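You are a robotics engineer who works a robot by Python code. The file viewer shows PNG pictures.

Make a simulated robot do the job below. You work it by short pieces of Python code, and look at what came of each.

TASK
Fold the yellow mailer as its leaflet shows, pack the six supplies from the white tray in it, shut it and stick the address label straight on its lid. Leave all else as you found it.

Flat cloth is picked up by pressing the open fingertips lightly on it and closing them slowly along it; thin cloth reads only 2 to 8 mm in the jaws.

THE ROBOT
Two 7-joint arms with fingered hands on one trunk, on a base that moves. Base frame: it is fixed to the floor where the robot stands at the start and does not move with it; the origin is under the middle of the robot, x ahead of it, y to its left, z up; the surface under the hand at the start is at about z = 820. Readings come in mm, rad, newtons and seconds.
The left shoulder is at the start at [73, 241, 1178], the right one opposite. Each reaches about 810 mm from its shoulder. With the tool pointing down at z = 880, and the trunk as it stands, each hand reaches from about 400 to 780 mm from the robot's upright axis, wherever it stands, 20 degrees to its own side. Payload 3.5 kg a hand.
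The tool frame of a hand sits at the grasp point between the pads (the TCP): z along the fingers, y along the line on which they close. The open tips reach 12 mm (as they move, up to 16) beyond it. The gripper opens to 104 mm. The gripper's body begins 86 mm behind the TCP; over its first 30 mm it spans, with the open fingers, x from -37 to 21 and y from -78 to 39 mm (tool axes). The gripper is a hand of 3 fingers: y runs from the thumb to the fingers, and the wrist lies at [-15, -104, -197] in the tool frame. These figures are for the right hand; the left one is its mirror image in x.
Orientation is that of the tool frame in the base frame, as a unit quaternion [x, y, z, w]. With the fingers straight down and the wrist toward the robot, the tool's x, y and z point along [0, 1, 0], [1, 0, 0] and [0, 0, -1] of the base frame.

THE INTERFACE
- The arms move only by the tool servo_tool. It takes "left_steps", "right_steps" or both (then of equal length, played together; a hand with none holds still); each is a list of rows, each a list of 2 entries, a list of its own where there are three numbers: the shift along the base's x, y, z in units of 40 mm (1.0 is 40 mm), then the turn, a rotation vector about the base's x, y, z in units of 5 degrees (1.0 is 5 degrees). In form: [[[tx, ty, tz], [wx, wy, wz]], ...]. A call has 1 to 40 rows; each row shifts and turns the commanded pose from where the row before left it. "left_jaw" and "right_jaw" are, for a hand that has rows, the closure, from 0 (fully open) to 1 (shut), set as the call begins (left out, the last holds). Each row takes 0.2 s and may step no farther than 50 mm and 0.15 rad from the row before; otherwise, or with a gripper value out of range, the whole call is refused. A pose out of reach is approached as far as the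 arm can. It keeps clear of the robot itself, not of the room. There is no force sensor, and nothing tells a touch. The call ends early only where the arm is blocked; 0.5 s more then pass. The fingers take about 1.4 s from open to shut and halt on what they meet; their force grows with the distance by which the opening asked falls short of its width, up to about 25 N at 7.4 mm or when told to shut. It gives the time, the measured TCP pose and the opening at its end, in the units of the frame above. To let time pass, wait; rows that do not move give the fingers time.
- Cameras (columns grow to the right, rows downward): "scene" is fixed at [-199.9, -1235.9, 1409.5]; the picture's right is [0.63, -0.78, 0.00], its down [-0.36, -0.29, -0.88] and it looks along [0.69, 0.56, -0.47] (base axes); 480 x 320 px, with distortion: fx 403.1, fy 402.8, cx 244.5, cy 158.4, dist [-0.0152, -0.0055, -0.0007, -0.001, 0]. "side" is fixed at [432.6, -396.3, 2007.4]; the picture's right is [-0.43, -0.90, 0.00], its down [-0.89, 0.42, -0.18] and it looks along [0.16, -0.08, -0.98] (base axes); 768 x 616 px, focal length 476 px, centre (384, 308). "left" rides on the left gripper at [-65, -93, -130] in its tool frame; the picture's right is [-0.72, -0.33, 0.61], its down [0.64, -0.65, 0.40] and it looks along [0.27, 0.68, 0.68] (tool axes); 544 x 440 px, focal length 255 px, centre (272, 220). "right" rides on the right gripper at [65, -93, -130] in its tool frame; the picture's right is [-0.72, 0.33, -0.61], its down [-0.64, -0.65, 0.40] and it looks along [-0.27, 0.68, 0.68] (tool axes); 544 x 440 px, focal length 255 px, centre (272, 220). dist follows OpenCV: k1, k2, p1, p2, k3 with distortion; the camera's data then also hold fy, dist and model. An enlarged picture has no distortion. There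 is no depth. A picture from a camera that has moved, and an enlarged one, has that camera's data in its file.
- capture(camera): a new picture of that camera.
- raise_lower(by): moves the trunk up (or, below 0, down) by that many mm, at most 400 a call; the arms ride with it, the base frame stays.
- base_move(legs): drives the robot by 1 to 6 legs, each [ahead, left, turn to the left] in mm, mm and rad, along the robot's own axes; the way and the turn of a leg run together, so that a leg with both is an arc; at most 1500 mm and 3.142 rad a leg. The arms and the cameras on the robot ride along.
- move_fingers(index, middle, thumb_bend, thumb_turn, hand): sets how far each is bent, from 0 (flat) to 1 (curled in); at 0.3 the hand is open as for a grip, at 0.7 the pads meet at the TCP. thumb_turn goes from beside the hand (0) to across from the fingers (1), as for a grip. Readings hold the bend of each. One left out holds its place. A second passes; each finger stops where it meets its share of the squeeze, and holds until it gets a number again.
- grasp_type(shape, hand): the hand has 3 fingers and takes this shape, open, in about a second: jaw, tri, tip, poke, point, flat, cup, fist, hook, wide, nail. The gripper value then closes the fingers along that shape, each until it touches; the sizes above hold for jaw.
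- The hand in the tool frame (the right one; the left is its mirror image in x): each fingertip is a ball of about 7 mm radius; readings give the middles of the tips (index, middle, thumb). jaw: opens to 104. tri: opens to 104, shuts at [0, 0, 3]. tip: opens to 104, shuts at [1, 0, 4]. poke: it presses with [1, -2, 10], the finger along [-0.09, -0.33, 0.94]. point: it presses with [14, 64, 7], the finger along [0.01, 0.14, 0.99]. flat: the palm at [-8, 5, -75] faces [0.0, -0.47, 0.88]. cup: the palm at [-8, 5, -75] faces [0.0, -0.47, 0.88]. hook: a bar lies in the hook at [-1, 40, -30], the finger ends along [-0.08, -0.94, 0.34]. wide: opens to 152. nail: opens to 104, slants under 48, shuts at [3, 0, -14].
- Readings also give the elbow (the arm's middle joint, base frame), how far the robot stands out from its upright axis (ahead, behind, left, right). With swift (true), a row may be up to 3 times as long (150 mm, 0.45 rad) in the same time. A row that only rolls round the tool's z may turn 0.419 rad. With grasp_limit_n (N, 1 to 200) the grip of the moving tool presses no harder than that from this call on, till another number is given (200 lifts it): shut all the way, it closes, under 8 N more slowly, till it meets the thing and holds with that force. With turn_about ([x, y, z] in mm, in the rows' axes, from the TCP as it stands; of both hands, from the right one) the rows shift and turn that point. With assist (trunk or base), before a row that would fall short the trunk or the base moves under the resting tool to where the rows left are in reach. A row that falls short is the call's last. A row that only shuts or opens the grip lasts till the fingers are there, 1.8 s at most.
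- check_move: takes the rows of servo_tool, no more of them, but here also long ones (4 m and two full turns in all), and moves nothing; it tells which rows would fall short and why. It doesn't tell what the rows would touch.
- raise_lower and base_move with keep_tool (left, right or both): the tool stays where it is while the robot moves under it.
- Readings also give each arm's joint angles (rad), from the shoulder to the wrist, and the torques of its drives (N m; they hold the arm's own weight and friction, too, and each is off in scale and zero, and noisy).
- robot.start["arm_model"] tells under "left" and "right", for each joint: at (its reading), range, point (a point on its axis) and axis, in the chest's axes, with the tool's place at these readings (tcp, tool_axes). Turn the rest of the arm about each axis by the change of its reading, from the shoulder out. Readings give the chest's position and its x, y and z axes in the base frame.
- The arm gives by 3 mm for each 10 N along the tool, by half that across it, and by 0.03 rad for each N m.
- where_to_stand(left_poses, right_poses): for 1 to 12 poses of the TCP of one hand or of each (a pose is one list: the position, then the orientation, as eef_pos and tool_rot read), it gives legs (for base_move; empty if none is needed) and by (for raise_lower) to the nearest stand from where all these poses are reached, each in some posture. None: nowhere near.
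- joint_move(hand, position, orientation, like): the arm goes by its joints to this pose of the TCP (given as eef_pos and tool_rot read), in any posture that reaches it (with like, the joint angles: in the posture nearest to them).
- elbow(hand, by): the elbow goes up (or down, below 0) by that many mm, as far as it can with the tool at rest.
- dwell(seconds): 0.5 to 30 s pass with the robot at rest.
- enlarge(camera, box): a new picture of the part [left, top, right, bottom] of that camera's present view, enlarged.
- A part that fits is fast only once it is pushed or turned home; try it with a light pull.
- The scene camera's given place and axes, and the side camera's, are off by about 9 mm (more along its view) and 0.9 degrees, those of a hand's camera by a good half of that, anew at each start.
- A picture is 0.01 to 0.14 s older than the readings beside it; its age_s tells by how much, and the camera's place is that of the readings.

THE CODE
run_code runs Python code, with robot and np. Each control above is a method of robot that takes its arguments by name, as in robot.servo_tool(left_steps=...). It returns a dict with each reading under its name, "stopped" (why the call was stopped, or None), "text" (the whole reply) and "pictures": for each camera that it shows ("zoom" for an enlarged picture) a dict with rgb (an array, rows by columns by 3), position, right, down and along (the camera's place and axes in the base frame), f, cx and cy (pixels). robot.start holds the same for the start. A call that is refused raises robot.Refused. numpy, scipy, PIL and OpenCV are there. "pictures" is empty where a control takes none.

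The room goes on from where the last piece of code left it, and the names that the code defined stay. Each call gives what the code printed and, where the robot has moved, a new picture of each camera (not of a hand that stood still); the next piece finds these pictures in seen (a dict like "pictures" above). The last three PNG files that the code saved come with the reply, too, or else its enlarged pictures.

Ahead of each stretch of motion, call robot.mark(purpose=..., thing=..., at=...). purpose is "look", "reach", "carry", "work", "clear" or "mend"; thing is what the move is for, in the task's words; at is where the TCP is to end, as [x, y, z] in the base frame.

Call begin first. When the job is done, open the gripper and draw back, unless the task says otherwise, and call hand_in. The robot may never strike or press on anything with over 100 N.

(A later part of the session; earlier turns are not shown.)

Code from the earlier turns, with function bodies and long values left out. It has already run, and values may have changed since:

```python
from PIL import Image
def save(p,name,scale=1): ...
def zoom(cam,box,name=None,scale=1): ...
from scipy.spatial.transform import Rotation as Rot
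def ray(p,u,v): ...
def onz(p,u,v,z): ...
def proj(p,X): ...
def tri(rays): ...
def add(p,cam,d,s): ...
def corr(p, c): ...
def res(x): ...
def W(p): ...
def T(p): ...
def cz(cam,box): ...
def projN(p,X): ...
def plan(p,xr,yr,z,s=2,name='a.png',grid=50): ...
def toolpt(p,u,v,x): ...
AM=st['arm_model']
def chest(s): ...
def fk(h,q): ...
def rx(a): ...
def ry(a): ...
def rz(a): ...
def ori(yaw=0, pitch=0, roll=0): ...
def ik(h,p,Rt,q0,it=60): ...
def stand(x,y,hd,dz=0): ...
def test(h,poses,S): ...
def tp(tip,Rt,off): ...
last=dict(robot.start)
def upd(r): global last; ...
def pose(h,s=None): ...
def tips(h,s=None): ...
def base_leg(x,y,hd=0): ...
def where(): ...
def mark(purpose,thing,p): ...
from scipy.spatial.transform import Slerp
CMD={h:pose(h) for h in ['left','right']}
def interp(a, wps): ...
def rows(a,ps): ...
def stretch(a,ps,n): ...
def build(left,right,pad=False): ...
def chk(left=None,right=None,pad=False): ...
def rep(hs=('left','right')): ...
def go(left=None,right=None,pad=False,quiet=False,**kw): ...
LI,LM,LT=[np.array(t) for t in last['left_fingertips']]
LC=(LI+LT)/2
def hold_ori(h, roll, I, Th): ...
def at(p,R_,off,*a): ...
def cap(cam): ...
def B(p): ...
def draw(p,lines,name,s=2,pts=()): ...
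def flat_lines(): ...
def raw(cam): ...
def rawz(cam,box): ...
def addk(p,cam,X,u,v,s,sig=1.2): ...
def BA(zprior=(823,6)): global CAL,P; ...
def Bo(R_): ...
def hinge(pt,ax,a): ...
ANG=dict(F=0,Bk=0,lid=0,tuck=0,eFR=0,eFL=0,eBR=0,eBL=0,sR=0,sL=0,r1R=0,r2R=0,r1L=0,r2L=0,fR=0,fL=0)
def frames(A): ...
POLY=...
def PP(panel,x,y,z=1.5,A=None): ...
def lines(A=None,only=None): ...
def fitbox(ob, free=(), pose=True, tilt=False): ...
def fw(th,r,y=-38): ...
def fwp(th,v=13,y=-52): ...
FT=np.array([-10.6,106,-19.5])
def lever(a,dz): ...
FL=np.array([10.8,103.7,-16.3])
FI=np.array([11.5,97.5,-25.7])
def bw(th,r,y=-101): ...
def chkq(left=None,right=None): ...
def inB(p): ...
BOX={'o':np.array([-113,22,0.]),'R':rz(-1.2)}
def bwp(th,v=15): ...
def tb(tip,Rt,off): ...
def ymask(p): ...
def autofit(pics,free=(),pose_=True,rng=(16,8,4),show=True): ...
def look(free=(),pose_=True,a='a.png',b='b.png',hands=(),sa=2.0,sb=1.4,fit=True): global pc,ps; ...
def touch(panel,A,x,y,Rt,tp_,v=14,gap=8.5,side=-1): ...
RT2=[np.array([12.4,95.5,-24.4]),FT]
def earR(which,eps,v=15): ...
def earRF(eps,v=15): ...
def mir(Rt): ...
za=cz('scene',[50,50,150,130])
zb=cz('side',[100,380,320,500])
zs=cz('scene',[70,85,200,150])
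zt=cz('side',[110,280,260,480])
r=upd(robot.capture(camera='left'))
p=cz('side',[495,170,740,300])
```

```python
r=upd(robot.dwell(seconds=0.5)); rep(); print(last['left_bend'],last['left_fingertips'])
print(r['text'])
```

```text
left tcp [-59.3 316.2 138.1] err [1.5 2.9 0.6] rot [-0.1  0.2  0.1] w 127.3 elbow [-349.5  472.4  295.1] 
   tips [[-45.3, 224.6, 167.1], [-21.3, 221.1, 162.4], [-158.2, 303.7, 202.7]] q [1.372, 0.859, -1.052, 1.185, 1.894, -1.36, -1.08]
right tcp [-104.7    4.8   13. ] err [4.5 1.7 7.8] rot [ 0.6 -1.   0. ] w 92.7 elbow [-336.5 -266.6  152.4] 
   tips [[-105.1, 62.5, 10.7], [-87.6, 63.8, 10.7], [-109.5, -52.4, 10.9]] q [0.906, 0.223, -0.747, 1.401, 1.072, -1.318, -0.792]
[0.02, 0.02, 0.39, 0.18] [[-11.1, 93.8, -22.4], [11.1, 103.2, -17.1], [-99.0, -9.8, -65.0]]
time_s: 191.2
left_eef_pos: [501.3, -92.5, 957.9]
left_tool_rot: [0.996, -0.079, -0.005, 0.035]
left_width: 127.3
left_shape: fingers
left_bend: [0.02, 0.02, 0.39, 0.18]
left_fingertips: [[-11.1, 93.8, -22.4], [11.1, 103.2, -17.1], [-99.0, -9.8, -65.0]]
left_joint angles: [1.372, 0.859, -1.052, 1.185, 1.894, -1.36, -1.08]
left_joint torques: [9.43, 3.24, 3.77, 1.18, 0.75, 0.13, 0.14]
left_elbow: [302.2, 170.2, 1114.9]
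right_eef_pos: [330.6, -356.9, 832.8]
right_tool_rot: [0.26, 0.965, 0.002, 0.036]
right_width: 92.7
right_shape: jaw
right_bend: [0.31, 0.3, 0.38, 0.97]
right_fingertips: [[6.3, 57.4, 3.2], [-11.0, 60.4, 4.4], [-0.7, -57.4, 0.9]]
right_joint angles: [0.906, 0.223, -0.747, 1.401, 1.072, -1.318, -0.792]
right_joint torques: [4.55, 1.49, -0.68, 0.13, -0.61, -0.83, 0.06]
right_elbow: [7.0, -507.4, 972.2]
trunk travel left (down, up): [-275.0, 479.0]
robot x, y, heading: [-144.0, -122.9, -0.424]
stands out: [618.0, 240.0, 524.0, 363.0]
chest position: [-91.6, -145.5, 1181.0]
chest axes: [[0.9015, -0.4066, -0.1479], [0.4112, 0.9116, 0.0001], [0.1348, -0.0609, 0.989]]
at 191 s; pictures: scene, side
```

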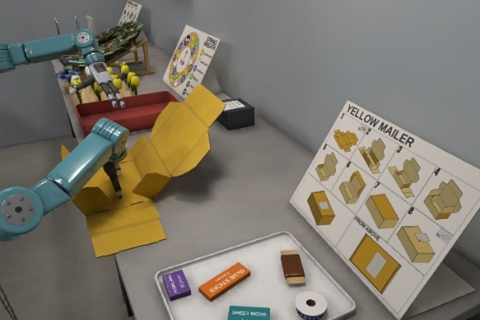

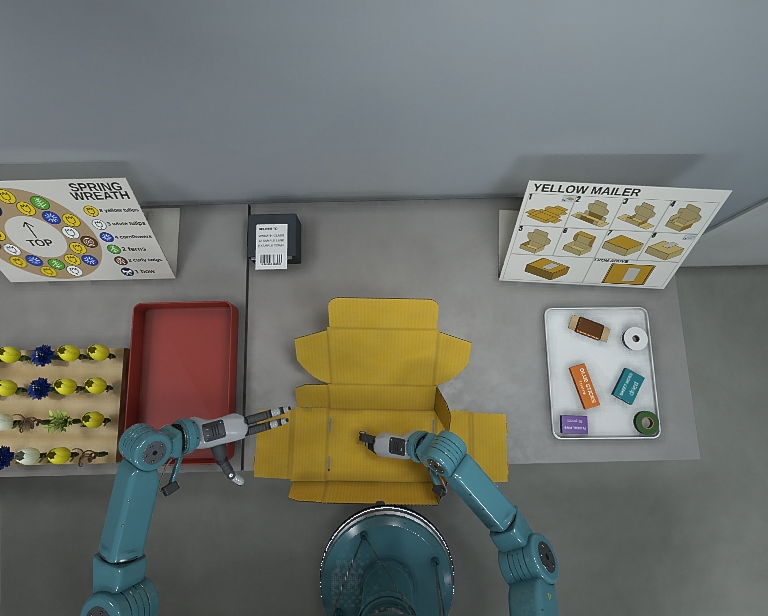

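```python
LT2=[np.array([-11.3,94.2,-22.8]),np.array([11.0,103.8,-17.3])]
LF=(LT2[0]+LT2[1])/2
def earLB(eps,v=15): return touch('eBL',{'eBL':eps},84+np.interp(eps,[0,90],[46,32]),127+np.interp(eps,[0,135],[54,58]),Bo(ori(-np.interp(eps,[0,135],[76,82]),np.interp(eps,[0,90],[8,6]))),LT2,v)
def earLF(eps,v=15): return touch('eFL',{'eFL':eps},-84-np.interp(eps,[0,90],[36,22]),127+54,Bo(ori(-np.interp(eps,[0,135],[52,80]),8)),LT2,v)
def showp(ws,offs):
    for w in ws: print([inB(w[0]+w[1]@o).round(0).tolist() for o in offs])
TH=np.array([-99,-10,-65.])
Ra=Bo(ori(-76,8))
wl=[at(B([128,228,110]),Ra,LF,35),at(B([140,226,30]),Ra,LF,25),at(B([140,190,26]),Ra,LF,20)]+[earLB(e) for e in (0,22,45,68,90,105,120,133)]
showp(wl,LT2+[TH])
chk(left=wl)
showp([earLF(e) for e in (0,45,90,133)],LT2+[TH])
```

```text
[[116.0, 230.0, 112.0], [140.0, 226.0, 108.0], [4.0, 315.0, 139.0]]
[[128.0, 228.0, 32.0], [152.0, 224.0, 28.0], [16.0, 313.0, 59.0]]
[[128.0, 192.0, 28.0], [152.0, 188.0, 24.0], [16.0, 277.0, 55.0]]
[[117.0, 183.0, 23.0], [142.0, 179.0, 19.0], [6.0, 268.0, 51.0]]
[[98.0, 186.0, 37.0], [123.0, 182.0, 33.0], [-11.0, 273.0, 65.0]]
[[79.0, 178.0, 52.0], [102.0, 173.0, 48.0], [-30.0, 266.0, 81.0]]
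[[63.0, 160.0, 63.0], [86.0, 154.0, 58.0], [-44.0, 249.0, 93.0]]
[[54.0, 142.0, 66.0], [78.0, 135.0, 62.0], [-51.0, 233.0, 97.0]]
[[53.0, 129.0, 68.0], [77.0, 123.0, 63.0], [-51.0, 221.0, 99.0]]
[[53.0, 116.0, 67.0], [77.0, 109.0, 63.0], [-49.0, 209.0, 98.0]]
[[56.0, 104.0, 65.0], [80.0, 97.0, 60.0], [-46.0, 199.0, 96.0]]
21 rows: left hand would fall short: row 3, 4, 5, 6, 7 (row 3: the arm is stretched; short by 17.0 mm and 0.017 rad; another posture of the arm reaches the last pose; with assist the robot looks for a place from which the rows are in reach)
left fingertips at the last pose, as now bent (base frame): [[427.0, -265.0, 884.0], [445.0, -281.0, 880.0], [378.0, -134.0, 916.0]]
[[-128.0, 178.0, 29.0], [-104.0, 184.0, 24.0], [-264.0, 210.0, 56.0]]
[[-83.0, 175.0, 41.0], [-59.0, 177.0, 37.0], [-213.0, 229.0, 69.0]]
[[-56.0, 138.0, 46.0], [-32.0, 135.0, 42.0], [-175.0, 212.0, 73.0]]
[[-61.0, 103.0, 44.0], [-37.0, 97.0, 40.0], [-167.0, 194.0, 71.0]]
at 194 s; pictures: scene, side
```

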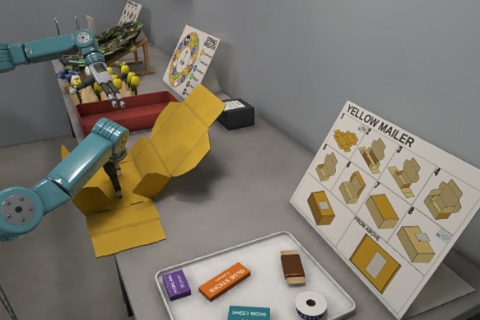

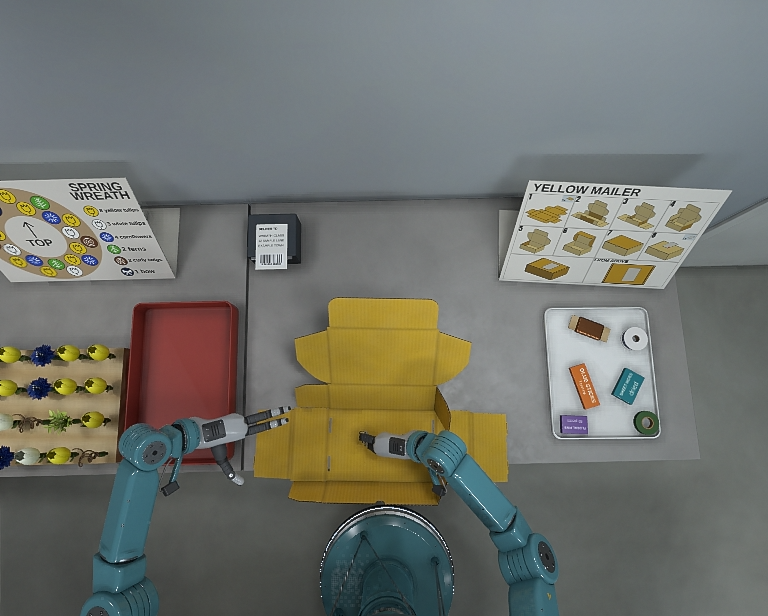

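```python
def earLB(eps,v=15): return touch('eBL',{'eBL':eps},84+np.interp(eps,[0,90],[46,32]),127+np.interp(eps,[0,135],[54,58]),Bo(ori(-np.interp(eps,[0,45,135],[64,70,82]),np.interp(eps,[0,90],[8,6]))),LT2,v)
Ra=Bo(ori(-64,8))
wl=[at(B([118,230,100]),Ra,LF,35),at(B([128,226,28]),Ra,LF,25),at(B([138,190,24]),Ra,LF,20)]+[earLB(e) for e in (0,22,45,68,90,105,120,133)]
showp(wl,LT2+[TH])
if chk(left=wl):
    mark('reach','back left ear',wl[2][0])
    go(left=wl[:3],quiet=True)
    mark('work','back left ear',wl[-1][0])
    go(left=wl[3:])
    print([inB(t).round(0) for t in tips('left')])
    ANG['eBL']=133
    look(free=('Bk','lid'),hands=('left','right'))
```

```text
[[106.0, 230.0, 102.0], [130.0, 230.0, 98.0], [-21.0, 289.0, 129.0]]
[[116.0, 226.0, 30.0], [140.0, 226.0, 26.0], [-11.0, 285.0, 57.0]]
[[126.0, 190.0, 26.0], [150.0, 190.0, 22.0], [-1.0, 249.0, 53.0]]
[[117.0, 181.0, 23.0], [142.0, 181.0, 19.0], [-9.0, 240.0, 50.0]]
[[99.0, 185.0, 37.0], [123.0, 184.0, 32.0], [-24.0, 250.0, 65.0]]
[[79.0, 178.0, 51.0], [103.0, 176.0, 47.0], [-41.0, 250.0, 81.0]]
[[63.0, 160.0, 63.0], [87.0, 156.0, 58.0], [-53.0, 238.0, 93.0]]
[[54.0, 140.0, 66.0], [78.0, 135.0, 62.0], [-57.0, 224.0, 97.0]]
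[[53.0, 128.0, 68.0], [77.0, 123.0, 63.0], [-55.0, 215.0, 99.0]]
[[53.0, 115.0, 67.0], [77.0, 109.0, 63.0], [-52.0, 206.0, 98.0]]
[[56.0, 104.0, 65.0], [80.0, 97.0, 60.0], [-46.0, 198.0, 96.0]]
20 rows: every row is in reach
left tcp [-53.1 221.1  32.7] err [1.  2.8 0.4] rot [-0.3  0.2  0.2] w 127.2 elbow [-320.1  412.3  242.4] 
   tips [[-54.5, 129.6, 65.3], [-31.8, 120.2, 62.3], [-153.0, 227.6, 96.7]] q [1.215, 0.599, -1.066, 1.021, 1.84, -1.246, -1.283]
[array([ 57., 107.,  65.]), array([81., 99., 62.]), array([-45., 201.,  97.])]
auto {'x': -116.6, 'y': 25.2, 'yaw': -2.5, 'Bk': 45.0, 'lid': -1.9} n 373 med 1.08
at 203 s; pictures: scene, left, side, a.png, b.png
```

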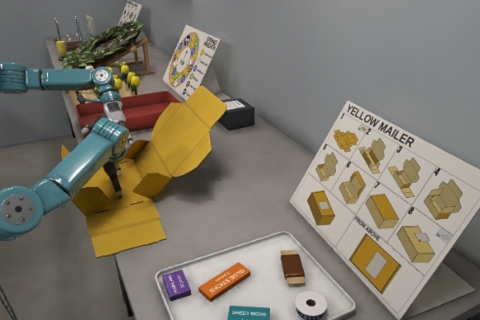

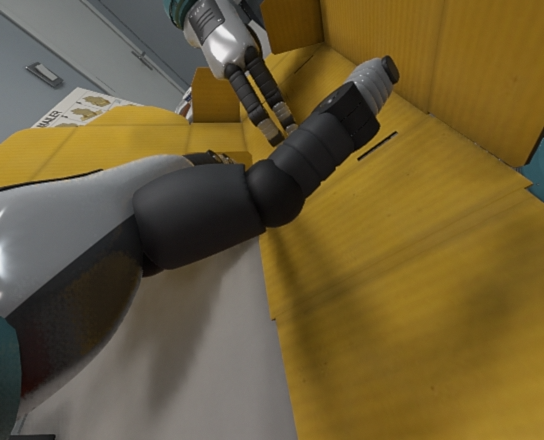

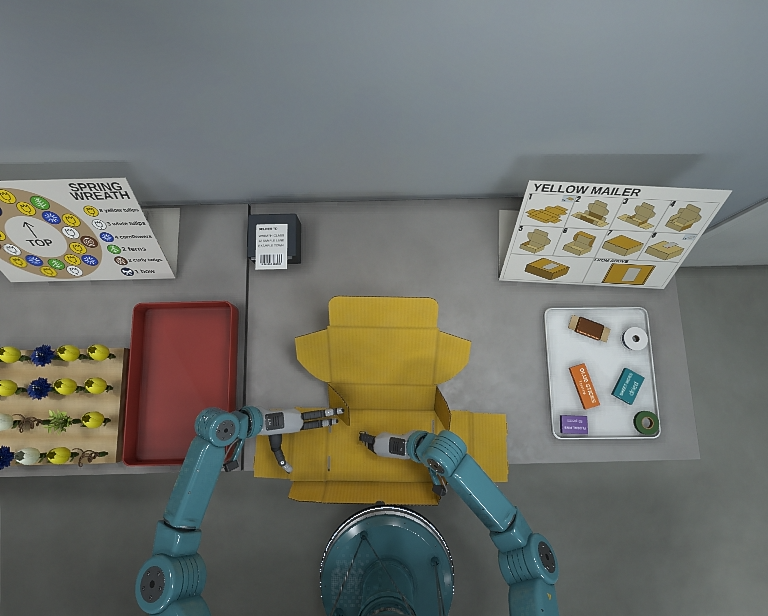

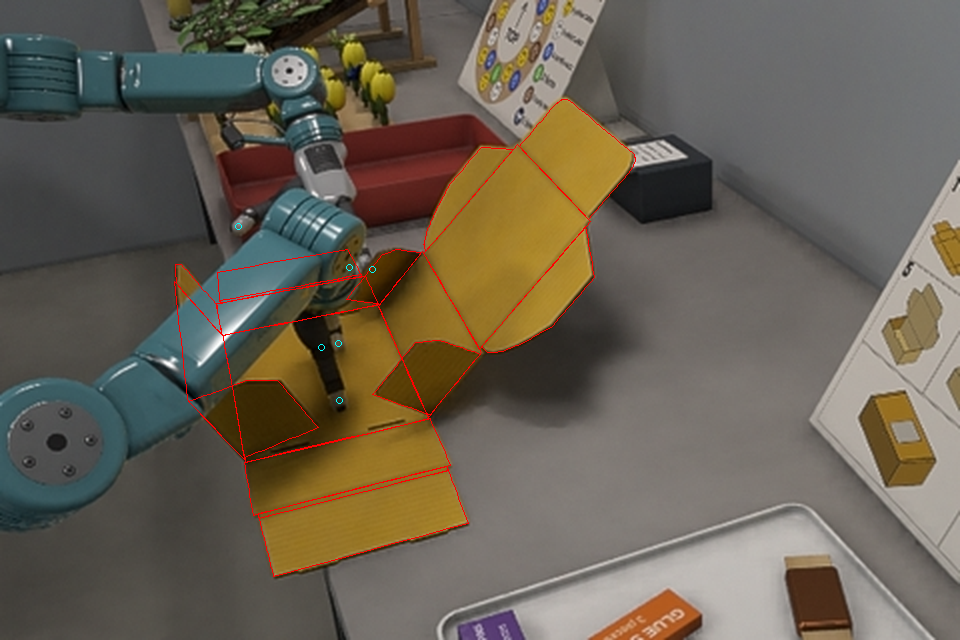

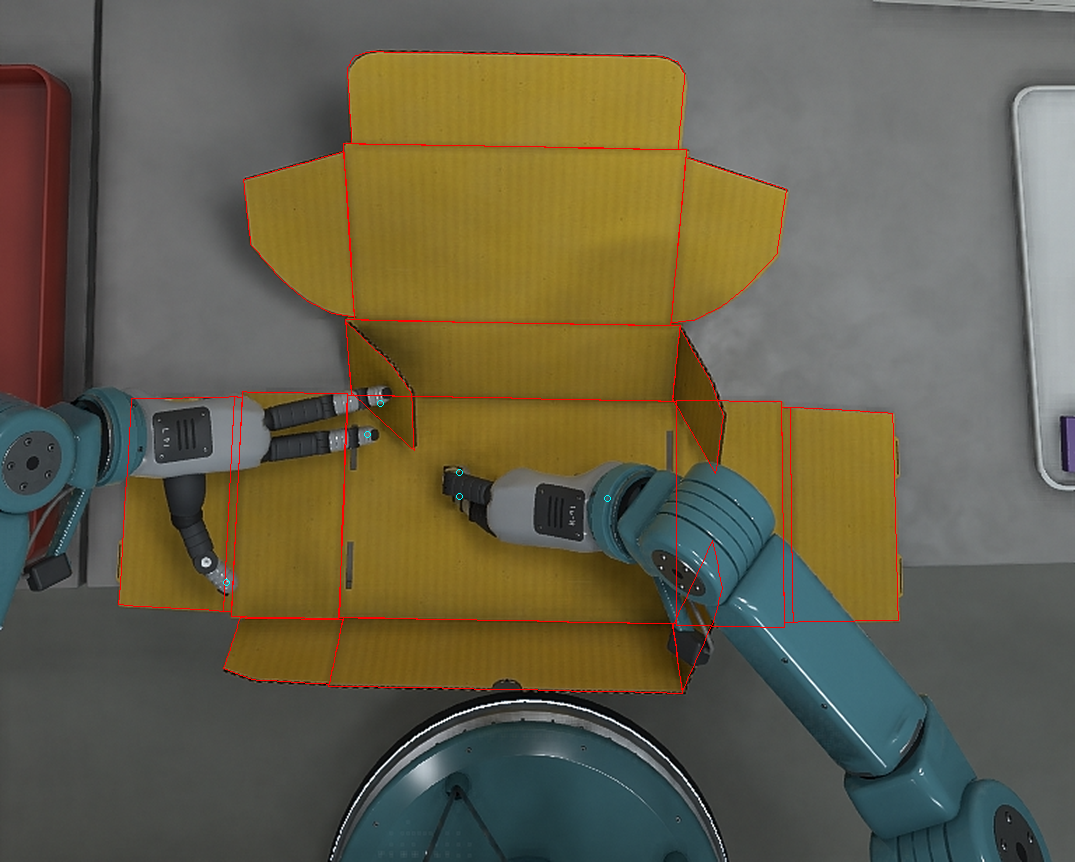

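```python
wl0=[earLB(105,20),earLB(75,20),at(B([20,205,75]),Bo(ori(-68,7)),LF,35),at(B([-60,232,58]),Bo(ori(-60,8)),LF,35),at(B([-122,228,34]),Bo(ori(-52,8)),LF,30),at(B([-126,192,27]),Bo(ori(-52,8)),LF,20)]
wl1=[earLF(e) for e in (0,22,45,68,90,105,120,133)]
showp(wl0+wl1,LT2+[TH])
if chk(left=wl0+wl1):
    mark('reach','front left ear',wl0[-1][0])
    go(left=wl0,quiet=True)
    mark('work','front left ear',wl1[-1][0])
    go(left=wl1)
    print([inB(t).round(0) for t in tips('left')])
    ANG['eBL']=72;ANG['eFL']=133
    look(free=('F','Bk','lid','eBL'),hands=('left','right'))
```

```text
[[53.0, 128.0, 68.0], [77.0, 123.0, 63.0], [-55.0, 215.0, 99.0]]
[[59.0, 152.0, 65.0], [84.0, 149.0, 60.0], [-55.0, 232.0, 95.0]]
[[8.0, 206.0, 77.0], [32.0, 204.0, 73.0], [-114.0, 273.0, 106.0]]
[[-72.0, 231.0, 60.0], [-48.0, 233.0, 56.0], [-203.0, 281.0, 87.0]]
[[-134.0, 225.0, 36.0], [-110.0, 231.0, 32.0], [-270.0, 257.0, 63.0]]
[[-138.0, 189.0, 29.0], [-114.0, 195.0, 25.0], [-274.0, 221.0, 56.0]]
[[-128.0, 178.0, 29.0], [-104.0, 184.0, 24.0], [-264.0, 210.0, 56.0]]
[[-106.0, 182.0, 35.0], [-82.0, 185.0, 31.0], [-239.0, 224.0, 62.0]]
[[-83.0, 175.0, 41.0], [-59.0, 177.0, 37.0], [-213.0, 229.0, 69.0]]
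[[-66.0, 159.0, 46.0], [-41.0, 159.0, 41.0], [-190.0, 223.0, 73.0]]
[[-56.0, 138.0, 46.0], [-32.0, 136.0, 42.0], [-175.0, 212.0, 73.0]]
[[-56.0, 124.0, 46.0], [-31.0, 120.0, 42.0], [-170.0, 204.0, 74.0]]
[[-58.0, 112.0, 45.0], [-33.0, 107.0, 41.0], [-168.0, 199.0, 73.0]]
[[-61.0, 103.0, 44.0], [-37.0, 97.0, 40.0], [-167.0, 194.0, 71.0]]
28 rows: every row is in reach
left tcp [-172.7  223.4    7.3] err [ 1.8  2.  -0.7] rot [-0.3  0.3  0.3] w 126.5 elbow [-411.3  494.8  231. ] 
   tips [[-171.6, 132.8, 43.4], [-147.0, 126.4, 38.3], [-273.0, 228.1, 70.8]] q [0.916, 0.965, -1.04, 1.682, 1.806, -0.972, -1.058]
[array([-60., 105.,  43.]), array([-35., 100.,  38.]), array([-165.,  196.,   71.])]
auto {'x': -116.4, 'y': 25.2, 'yaw': -2.6, 'F': 71.2, 'Bk': 41.5, 'lid': -1.4, 'eBL': 71.3} n 355 med 1.04
at 213 s; pictures: scene, left, side, a.png, b.png
```

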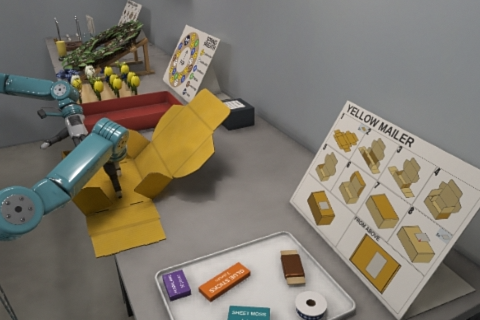

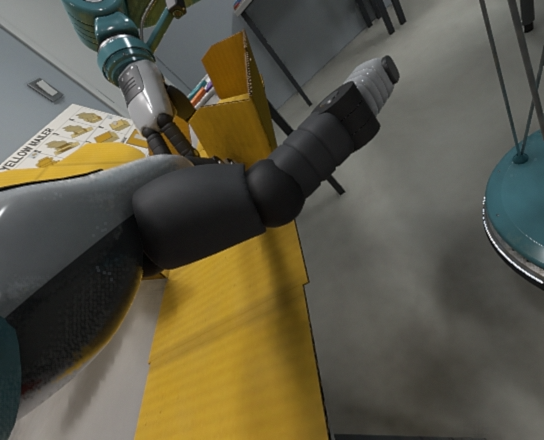

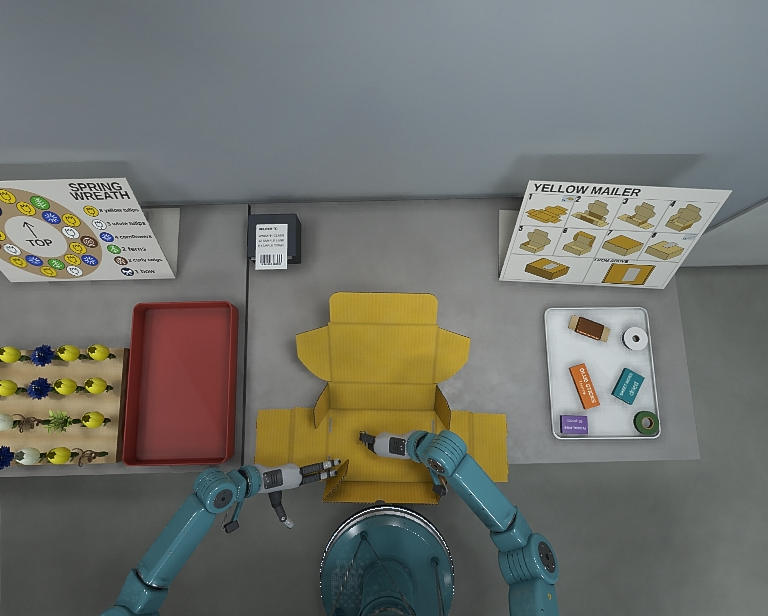

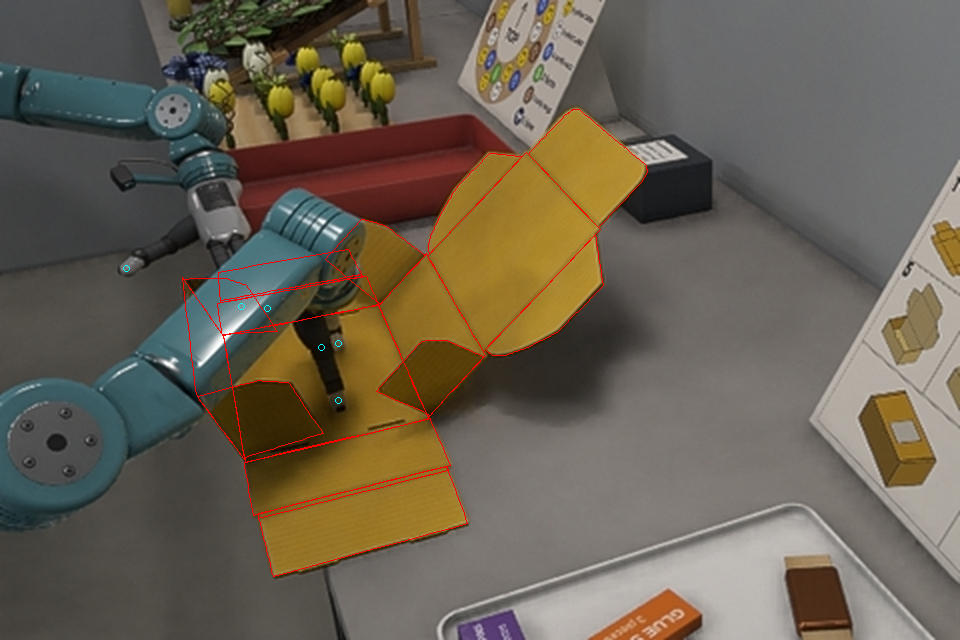

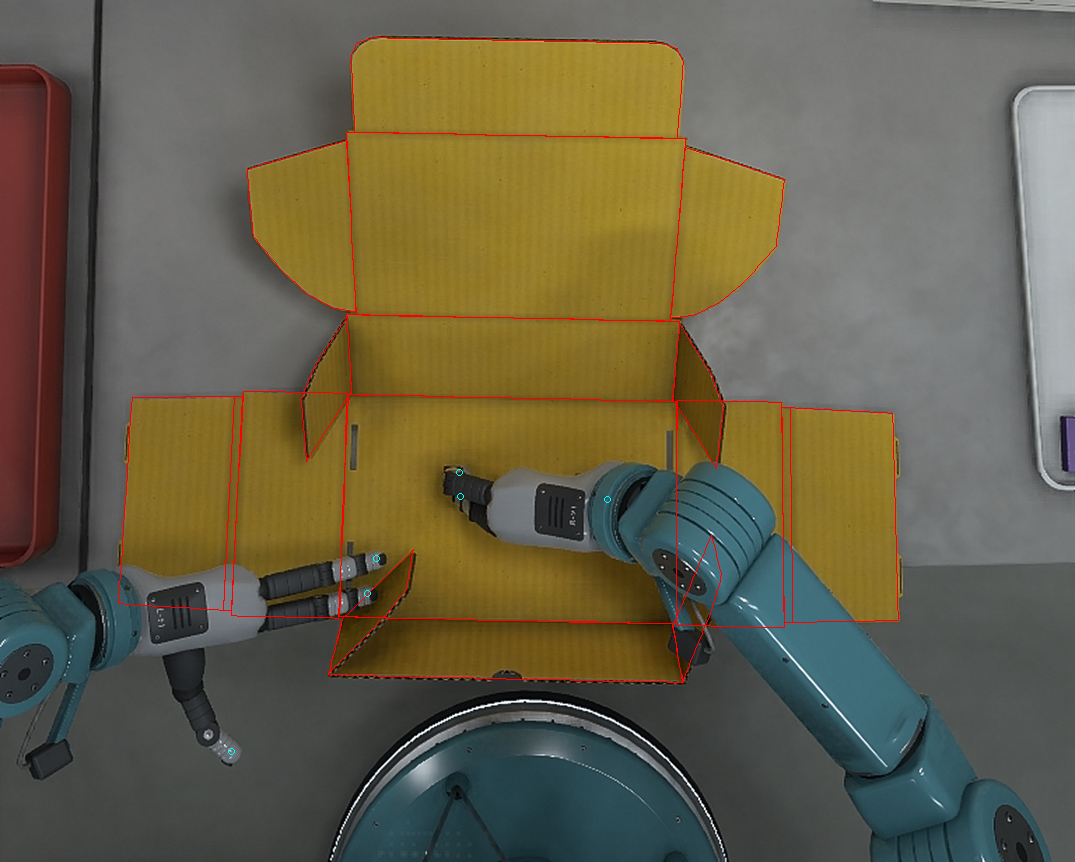

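```python
print({k:v for k,v in POLY.items() if k in('eBL','sL','r1L','r2L','F','Bk','lid','tuck','fL','base')})
p=cz('side',[225,400,375,520]); 
plan(p,(-230,-100),(130,400),0,4,'a.png',grid=20)
p2=cz('side',[430,390,580,510]); plan(p2,(-230,-100),(-380,-110),0,4,'b.png',grid=20)
for y in (190,-190): print(B([-83,y,0]))
print(AM['left']['range'],AM['right']['range'])
```

```text
{'base': [(-84, -130), (-84, 130), (84, 130), (84, -130)], 'F': [(-84, -127), (-166, -127), (-166, 127), (-84, 127)], 'Bk': [(84, -127), (166, -127), (166, 127), (84, 127)], 'lid': [(166, -120), (330, -120), (330, 120), (166, 120)], 'tuck': [(330, -114), (392, -114), (402, -109), (406, -98), (406, 98), (402, 109), (392, 114), (330, 114)], 'eBL': [(87, 127), (87, 206), (149, 206), (160.5, 183), (164, 127)], 'sL': [(-85, 130.5), (-85, 213.3), (85, 213.3), (85, 130.5)], 'r1L': [(-81, 213.3), (-81, 220), (81, 220), (81, 213.3)], 'r2L': [(-81, 220), (-78, 301), (78, 301), (81, 220)], 'fL': [(169, 120), (172, 137), (184, 155), (205, 173), (238, 193), (297, 193), (323, 120)]}
[-190.8  218.7    0. ]
[-207.9 -160.9    0. ]
[[-1.15192, 2.96706], [-0.40143, 2.56563], [-2.56563, 2.56563], [0.03491, 2.51327], [-2.86234, 2.86234], [-2.00713, 2.00713], [-3.00197, 3.00197]] [[-1.15192, 2.96706], [-0.40143, 2.56563], [-2.56563, 2.56563], [0.03491, 2.51327], [-2.86234, 2.86234], [-2.00713, 2.00713], [-3.00197, 3.00197]]
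at 216 s; pictures: a.png, b.png
```

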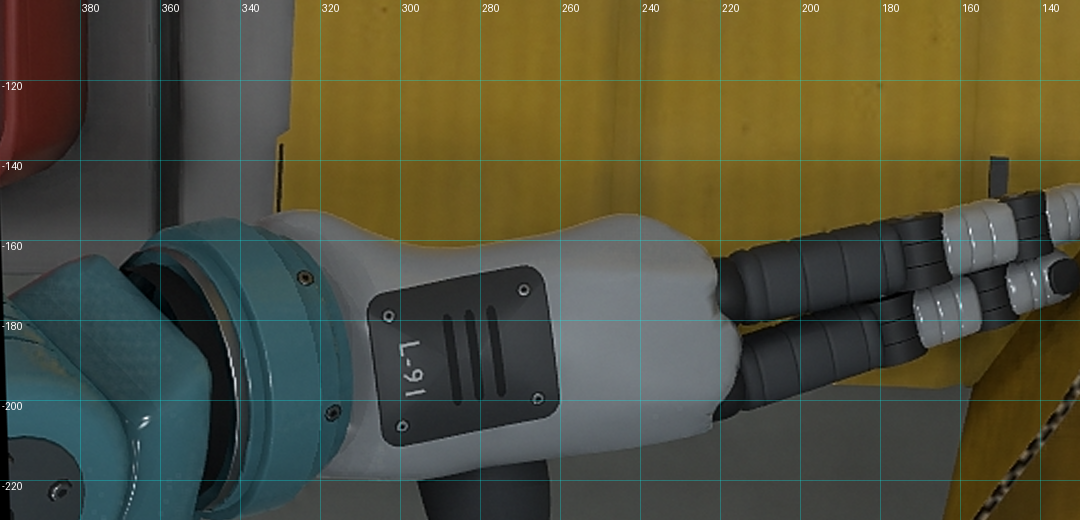

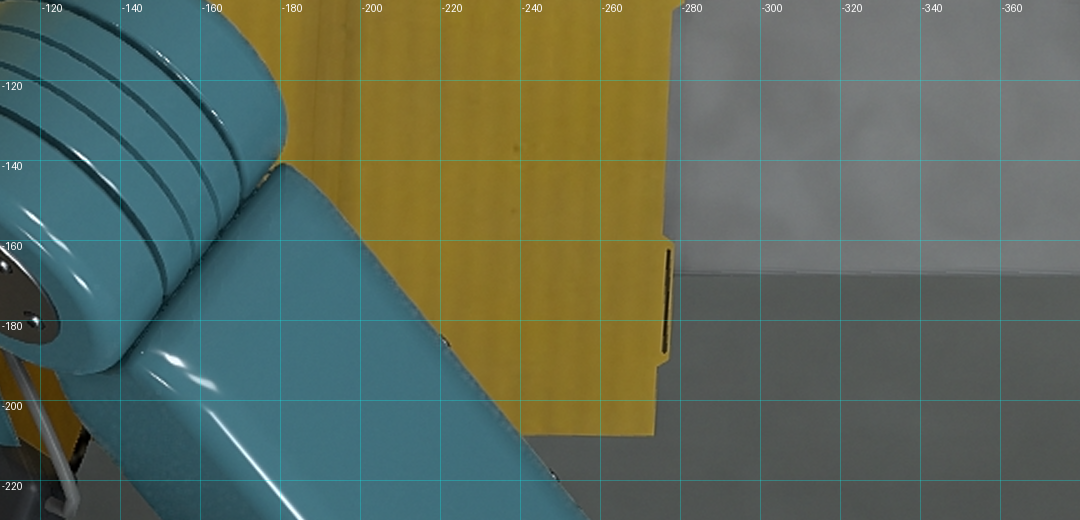

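```python
def sideL(al,X,yaw,pitch,tp_,v=14,rho=62): return touch('sL',{'sL':al},X,130.5+rho,Bo(ori(yaw,pitch)),tp_,v)
Rs=Bo(ori(-42,25)); M1=[LT2[1]]
wl0=[earLF(105,20),earLF(72,20),at(B([-62,192,42]),Bo(ori(-56,14)),LT2[1],25),at(B([-106,212,24]),Rs,LT2[1],25),at(B([-104,212,-13]),Rs,LT2[1],20),at(B([-76,193,-13]),Rs,LT2[1],14)]
wl1=[sideL(0,-76,-42,25,M1,8),sideL(17,-75,-42,25,M1,10),sideL(28,-58,-45,24,M1),sideL(45,-45,-52,21,LT2),sideL(62,-32,-60,17,LT2),sideL(80,-25,-66,13,LT2),sideL(96,-25,-68,10,LT2,10)]
showp(wl0+wl1,LT2+[TH])
if chk(left=wl0+wl1):
    mark('reach','left side wall',wl0[-1][0])
    go(left=wl0,quiet=True)
    print([T(W(t)).round(1) for t in tips('left')])
    mark('work','left side wall',wl1[-1][0])
    go(left=wl1)
    print([inB(t).round(0) for t in tips('left')])
    ANG['eBL']=92;ANG['eFL']=95;ANG['sL']=95
    look(free=('F','Bk','lid','sL'),hands=('left','right'))
```

```text
[[-51.0, 124.0, 42.0], [-27.0, 120.0, 38.0], [-166.0, 204.0, 69.0]]
[[-59.0, 156.0, 42.0], [-35.0, 155.0, 38.0], [-183.0, 222.0, 70.0]]
[[-86.0, 188.0, 45.0], [-62.0, 192.0, 42.0], [-221.0, 232.0, 61.0]]
[[-129.0, 203.0, 25.0], [-106.0, 212.0, 24.0], [-271.0, 213.0, 19.0]]
[[-127.0, 203.0, -12.0], [-104.0, 212.0, -13.0], [-269.0, 213.0, -18.0]]
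[[-99.0, 184.0, -12.0], [-76.0, 193.0, -13.0], [-241.0, 194.0, -18.0]]
[[-99.0, 183.0, -6.0], [-76.0, 193.0, -7.0], [-241.0, 193.0, -12.0]]
[[-98.0, 183.0, 12.0], [-75.0, 192.0, 11.0], [-240.0, 193.0, 7.0]]
[[-82.0, 181.0, 24.0], [-58.0, 189.0, 23.0], [-223.0, 199.0, 20.0]]
[[-57.0, 179.0, 38.0], [-33.0, 185.0, 37.0], [-195.0, 214.0, 41.0]]
[[-44.0, 167.0, 53.0], [-20.0, 169.0, 50.0], [-176.0, 221.0, 63.0]]
[[-37.0, 150.0, 63.0], [-13.0, 149.0, 59.0], [-163.0, 216.0, 80.0]]
[[-37.0, 134.0, 66.0], [-13.0, 133.0, 62.0], [-160.0, 203.0, 89.0]]
29 rows: every row is in reach
[array([-207.1,  215.1,  -12. ]), array([-183.4,  225.4,  -16.5]), array([-348.4,  232.3,  -16.2])]
left tcp [-165.2  251.1   26.9] err [ 1.3  2.9 -0.3] rot [-0.1  0.3  0.5] w 127.2 elbow [-435.6  518.5  253.9] 
   tips [[-145.4, 164.8, 65.5], [-116.5, 171.6, 51.0], [-265.1, 237.2, 89.7]] q [0.941, 1.1, -1.087, 1.765, 1.838, -0.805, -0.923]
[array([-35., 138.,  66.]), array([ -7., 146.,  51.]), array([-158.,  205.,   90.])]
auto {'x': -115.5, 'y': 24.9, 'yaw': -2.9, 'F': 61.5, 'Bk': 41.8, 'lid': -1.8, 'sL': 93.0} n 385 med 1.04
at 227 s; pictures: scene, left, side, a.png, b.png
```

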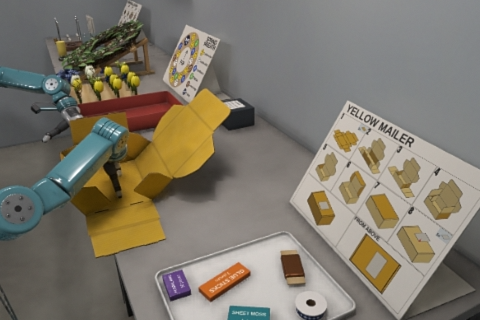

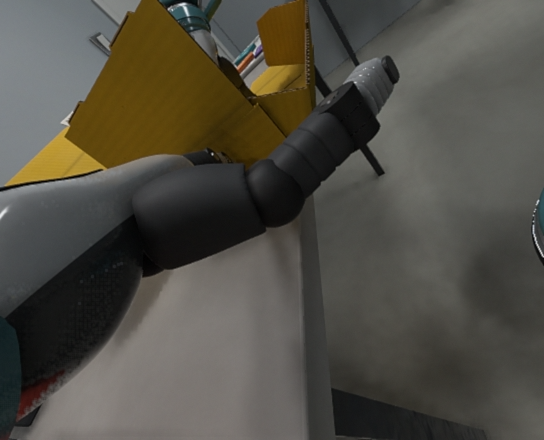

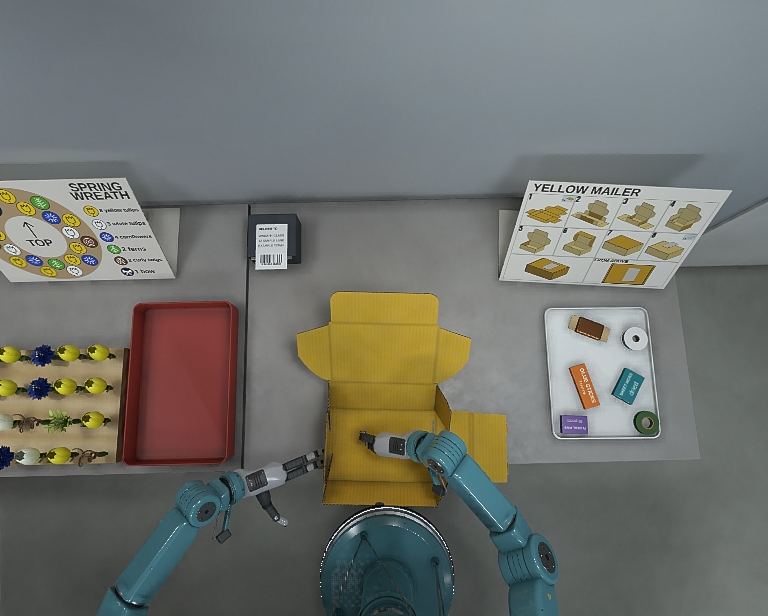

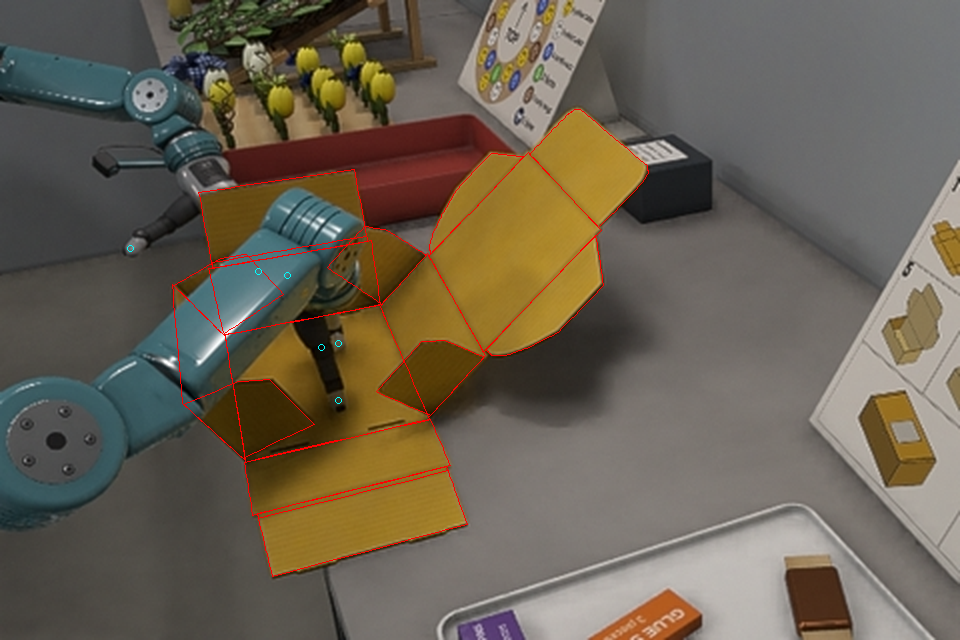

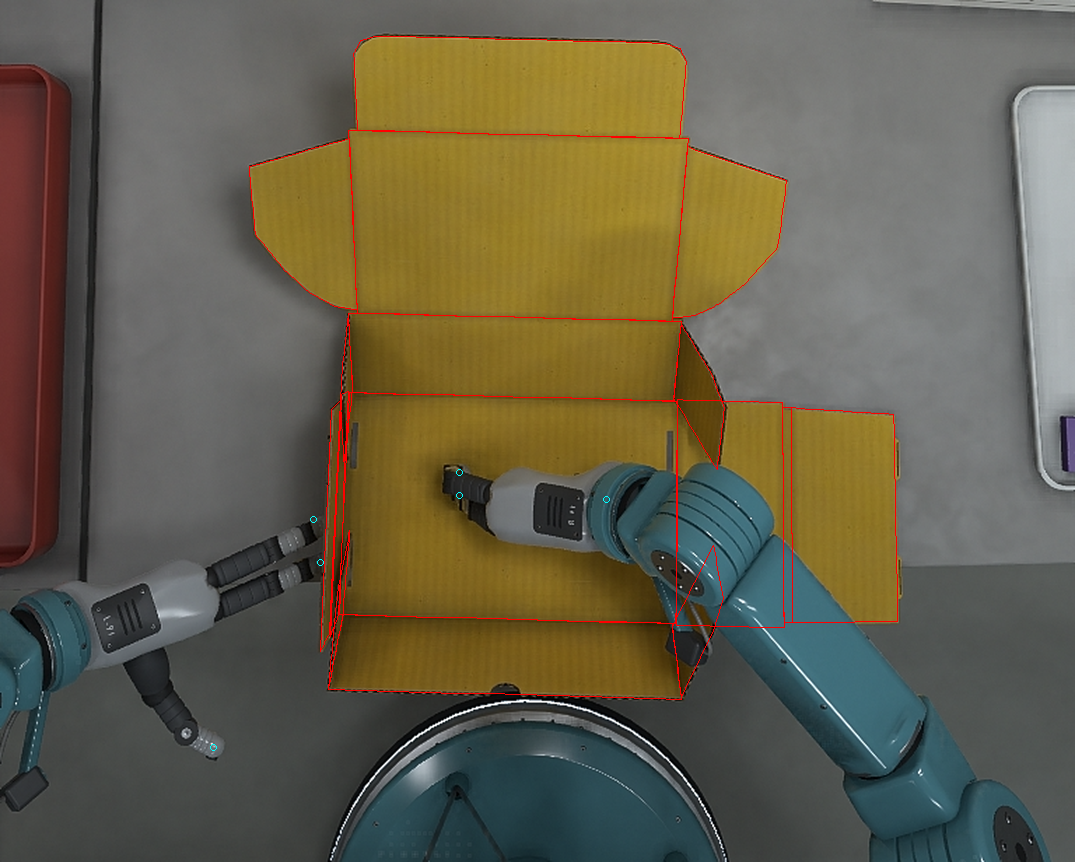

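```python
wl=[sideL(78,-22,-68,11,LT2,15),sideL(58,-18,-68,12,LT2,15),sideL(43,-12,-70,13,LT2,18,rho=72),sideL(44,-2,-74,13,LT2,25,rho=130)]
showp(wl,LT2+[TH])
def p2R(tilt=0,roll=82): return Bo(ry(-tilt)@ori(0,0,roll))   # tilt>0: fingers up, thumb down
print(p2R(5)@[0,1,0])
pr,Rr=CMD['right']
Rm=Slerp([0,1],Rot.from_matrix([Rr,p2R()]))
wr=[(pr+[0,0,25],Rr,15),(B([5,-25,95]),Rm(.08).as_matrix(),35),(B([18,-60,148]),Rm(.45).as_matrix(),35),(B([36,-112,135]),p2R(),35)]
print(chk(left=wl),chk(right=wr))
```

```text
[[-34.0, 153.0, 62.0], [-10.0, 151.0, 59.0], [-157.0, 222.0, 84.0]]
[[-30.0, 172.0, 51.0], [-6.0, 170.0, 48.0], [-153.0, 241.0, 71.0]]
[[-24.0, 190.0, 46.0], [0.0, 188.0, 43.0], [-145.0, 265.0, 63.0]]
[[-14.0, 232.0, 87.0], [10.0, 228.0, 84.0], [-129.0, 315.0, 105.0]]
[ 1.  -0.1  0.1]
9 rows: every row is in reach
19 rows: every row is in reach
True True
at 230 s; pictures: scene, side
```

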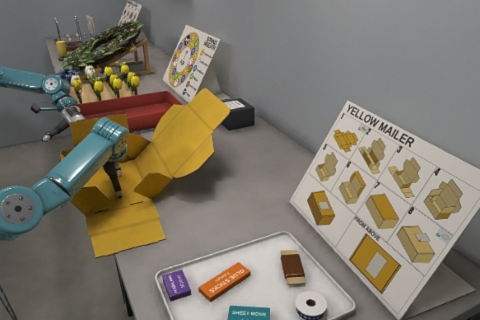

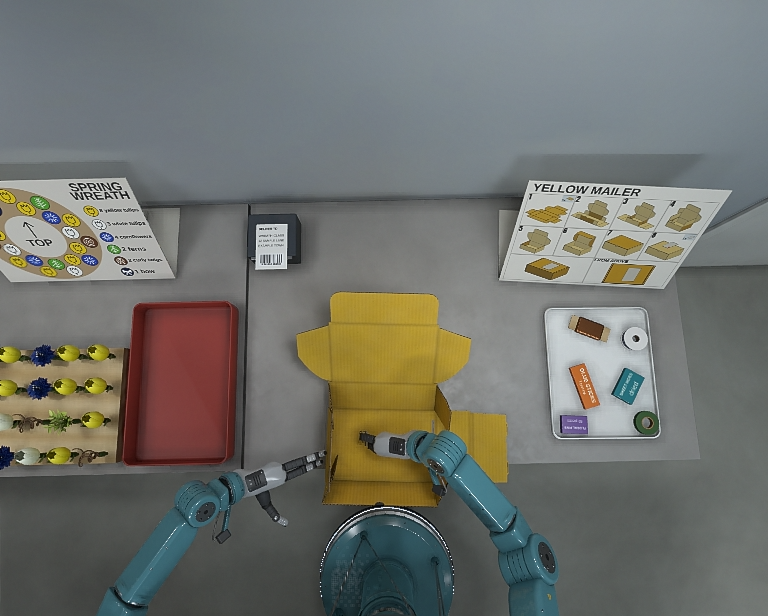

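```python
mark('clear','left side wall',wl[-1][0])
go(left=wl,quiet=True)
mark('reach','right ears',wr[-1][0])
go(right=wr,quiet=True)
upd(robot.grasp_type(shape='wide',hand='right'))
rep(); print(last['right_bend'],last['right_fingertips'],last['left_fingertips'])
ANG.update(sL=54,eBL=72,eFL=72)
look(free=('F','Bk','lid','sL','eBL','eFL','eFR','eBR'),hands=('left','right'))
```

```text
left tcp [-125.2  346.7   43.1] err [ 1.5  2.4 -0.6] rot [-0.   0.6  0.4] w 126.8 elbow [-417.4  510.1  258.6] 
   tips [[-116.1, 259.1, 86.2], [-91.1, 253.8, 83.1], [-226.5, 347.1, 105.3]] q [1.004, 1.047, -0.974, 1.299, 2.129, -1.185, -1.405]
right tcp [-83.9 -87.5 136.6] err [1.4 1.3 1.6] rot [-0.6 -0.2  0.1] w 150.4 elbow [-468.3 -288.8   77.5] 
   tips [[-2.4, -104.2, 145.5], [-4.9, -103.5, 127.5], [-167.4, -98.8, 138.3]] q [0.351, 0.23, -0.01, 1.74, 1.365, -0.932, 0.468]
[0.15, 0.18, 0.0, 1.0] [[6.5, 82.2, -13.9], [-11.2, 79.6, -10.6], [-0.2, -82.9, -15.4]] [[-12.1, 94.7, -22.4], [11.0, 104.8, -17.2], [-99.0, -9.8, -65.0]]
auto {'x': -115.9, 'y': 25.2, 'yaw': -2.8, 'F': 61.5, 'Bk': 42.4, 'lid': -2.3, 'sL': 48.8, 'eBL': 71.1, 'eFL': 74.3, 'eFR': 70.7, 'eBR': 69.0} n 396 med 1.06
at 239 s; pictures: scene, right, left, side, a.png, b.png
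```

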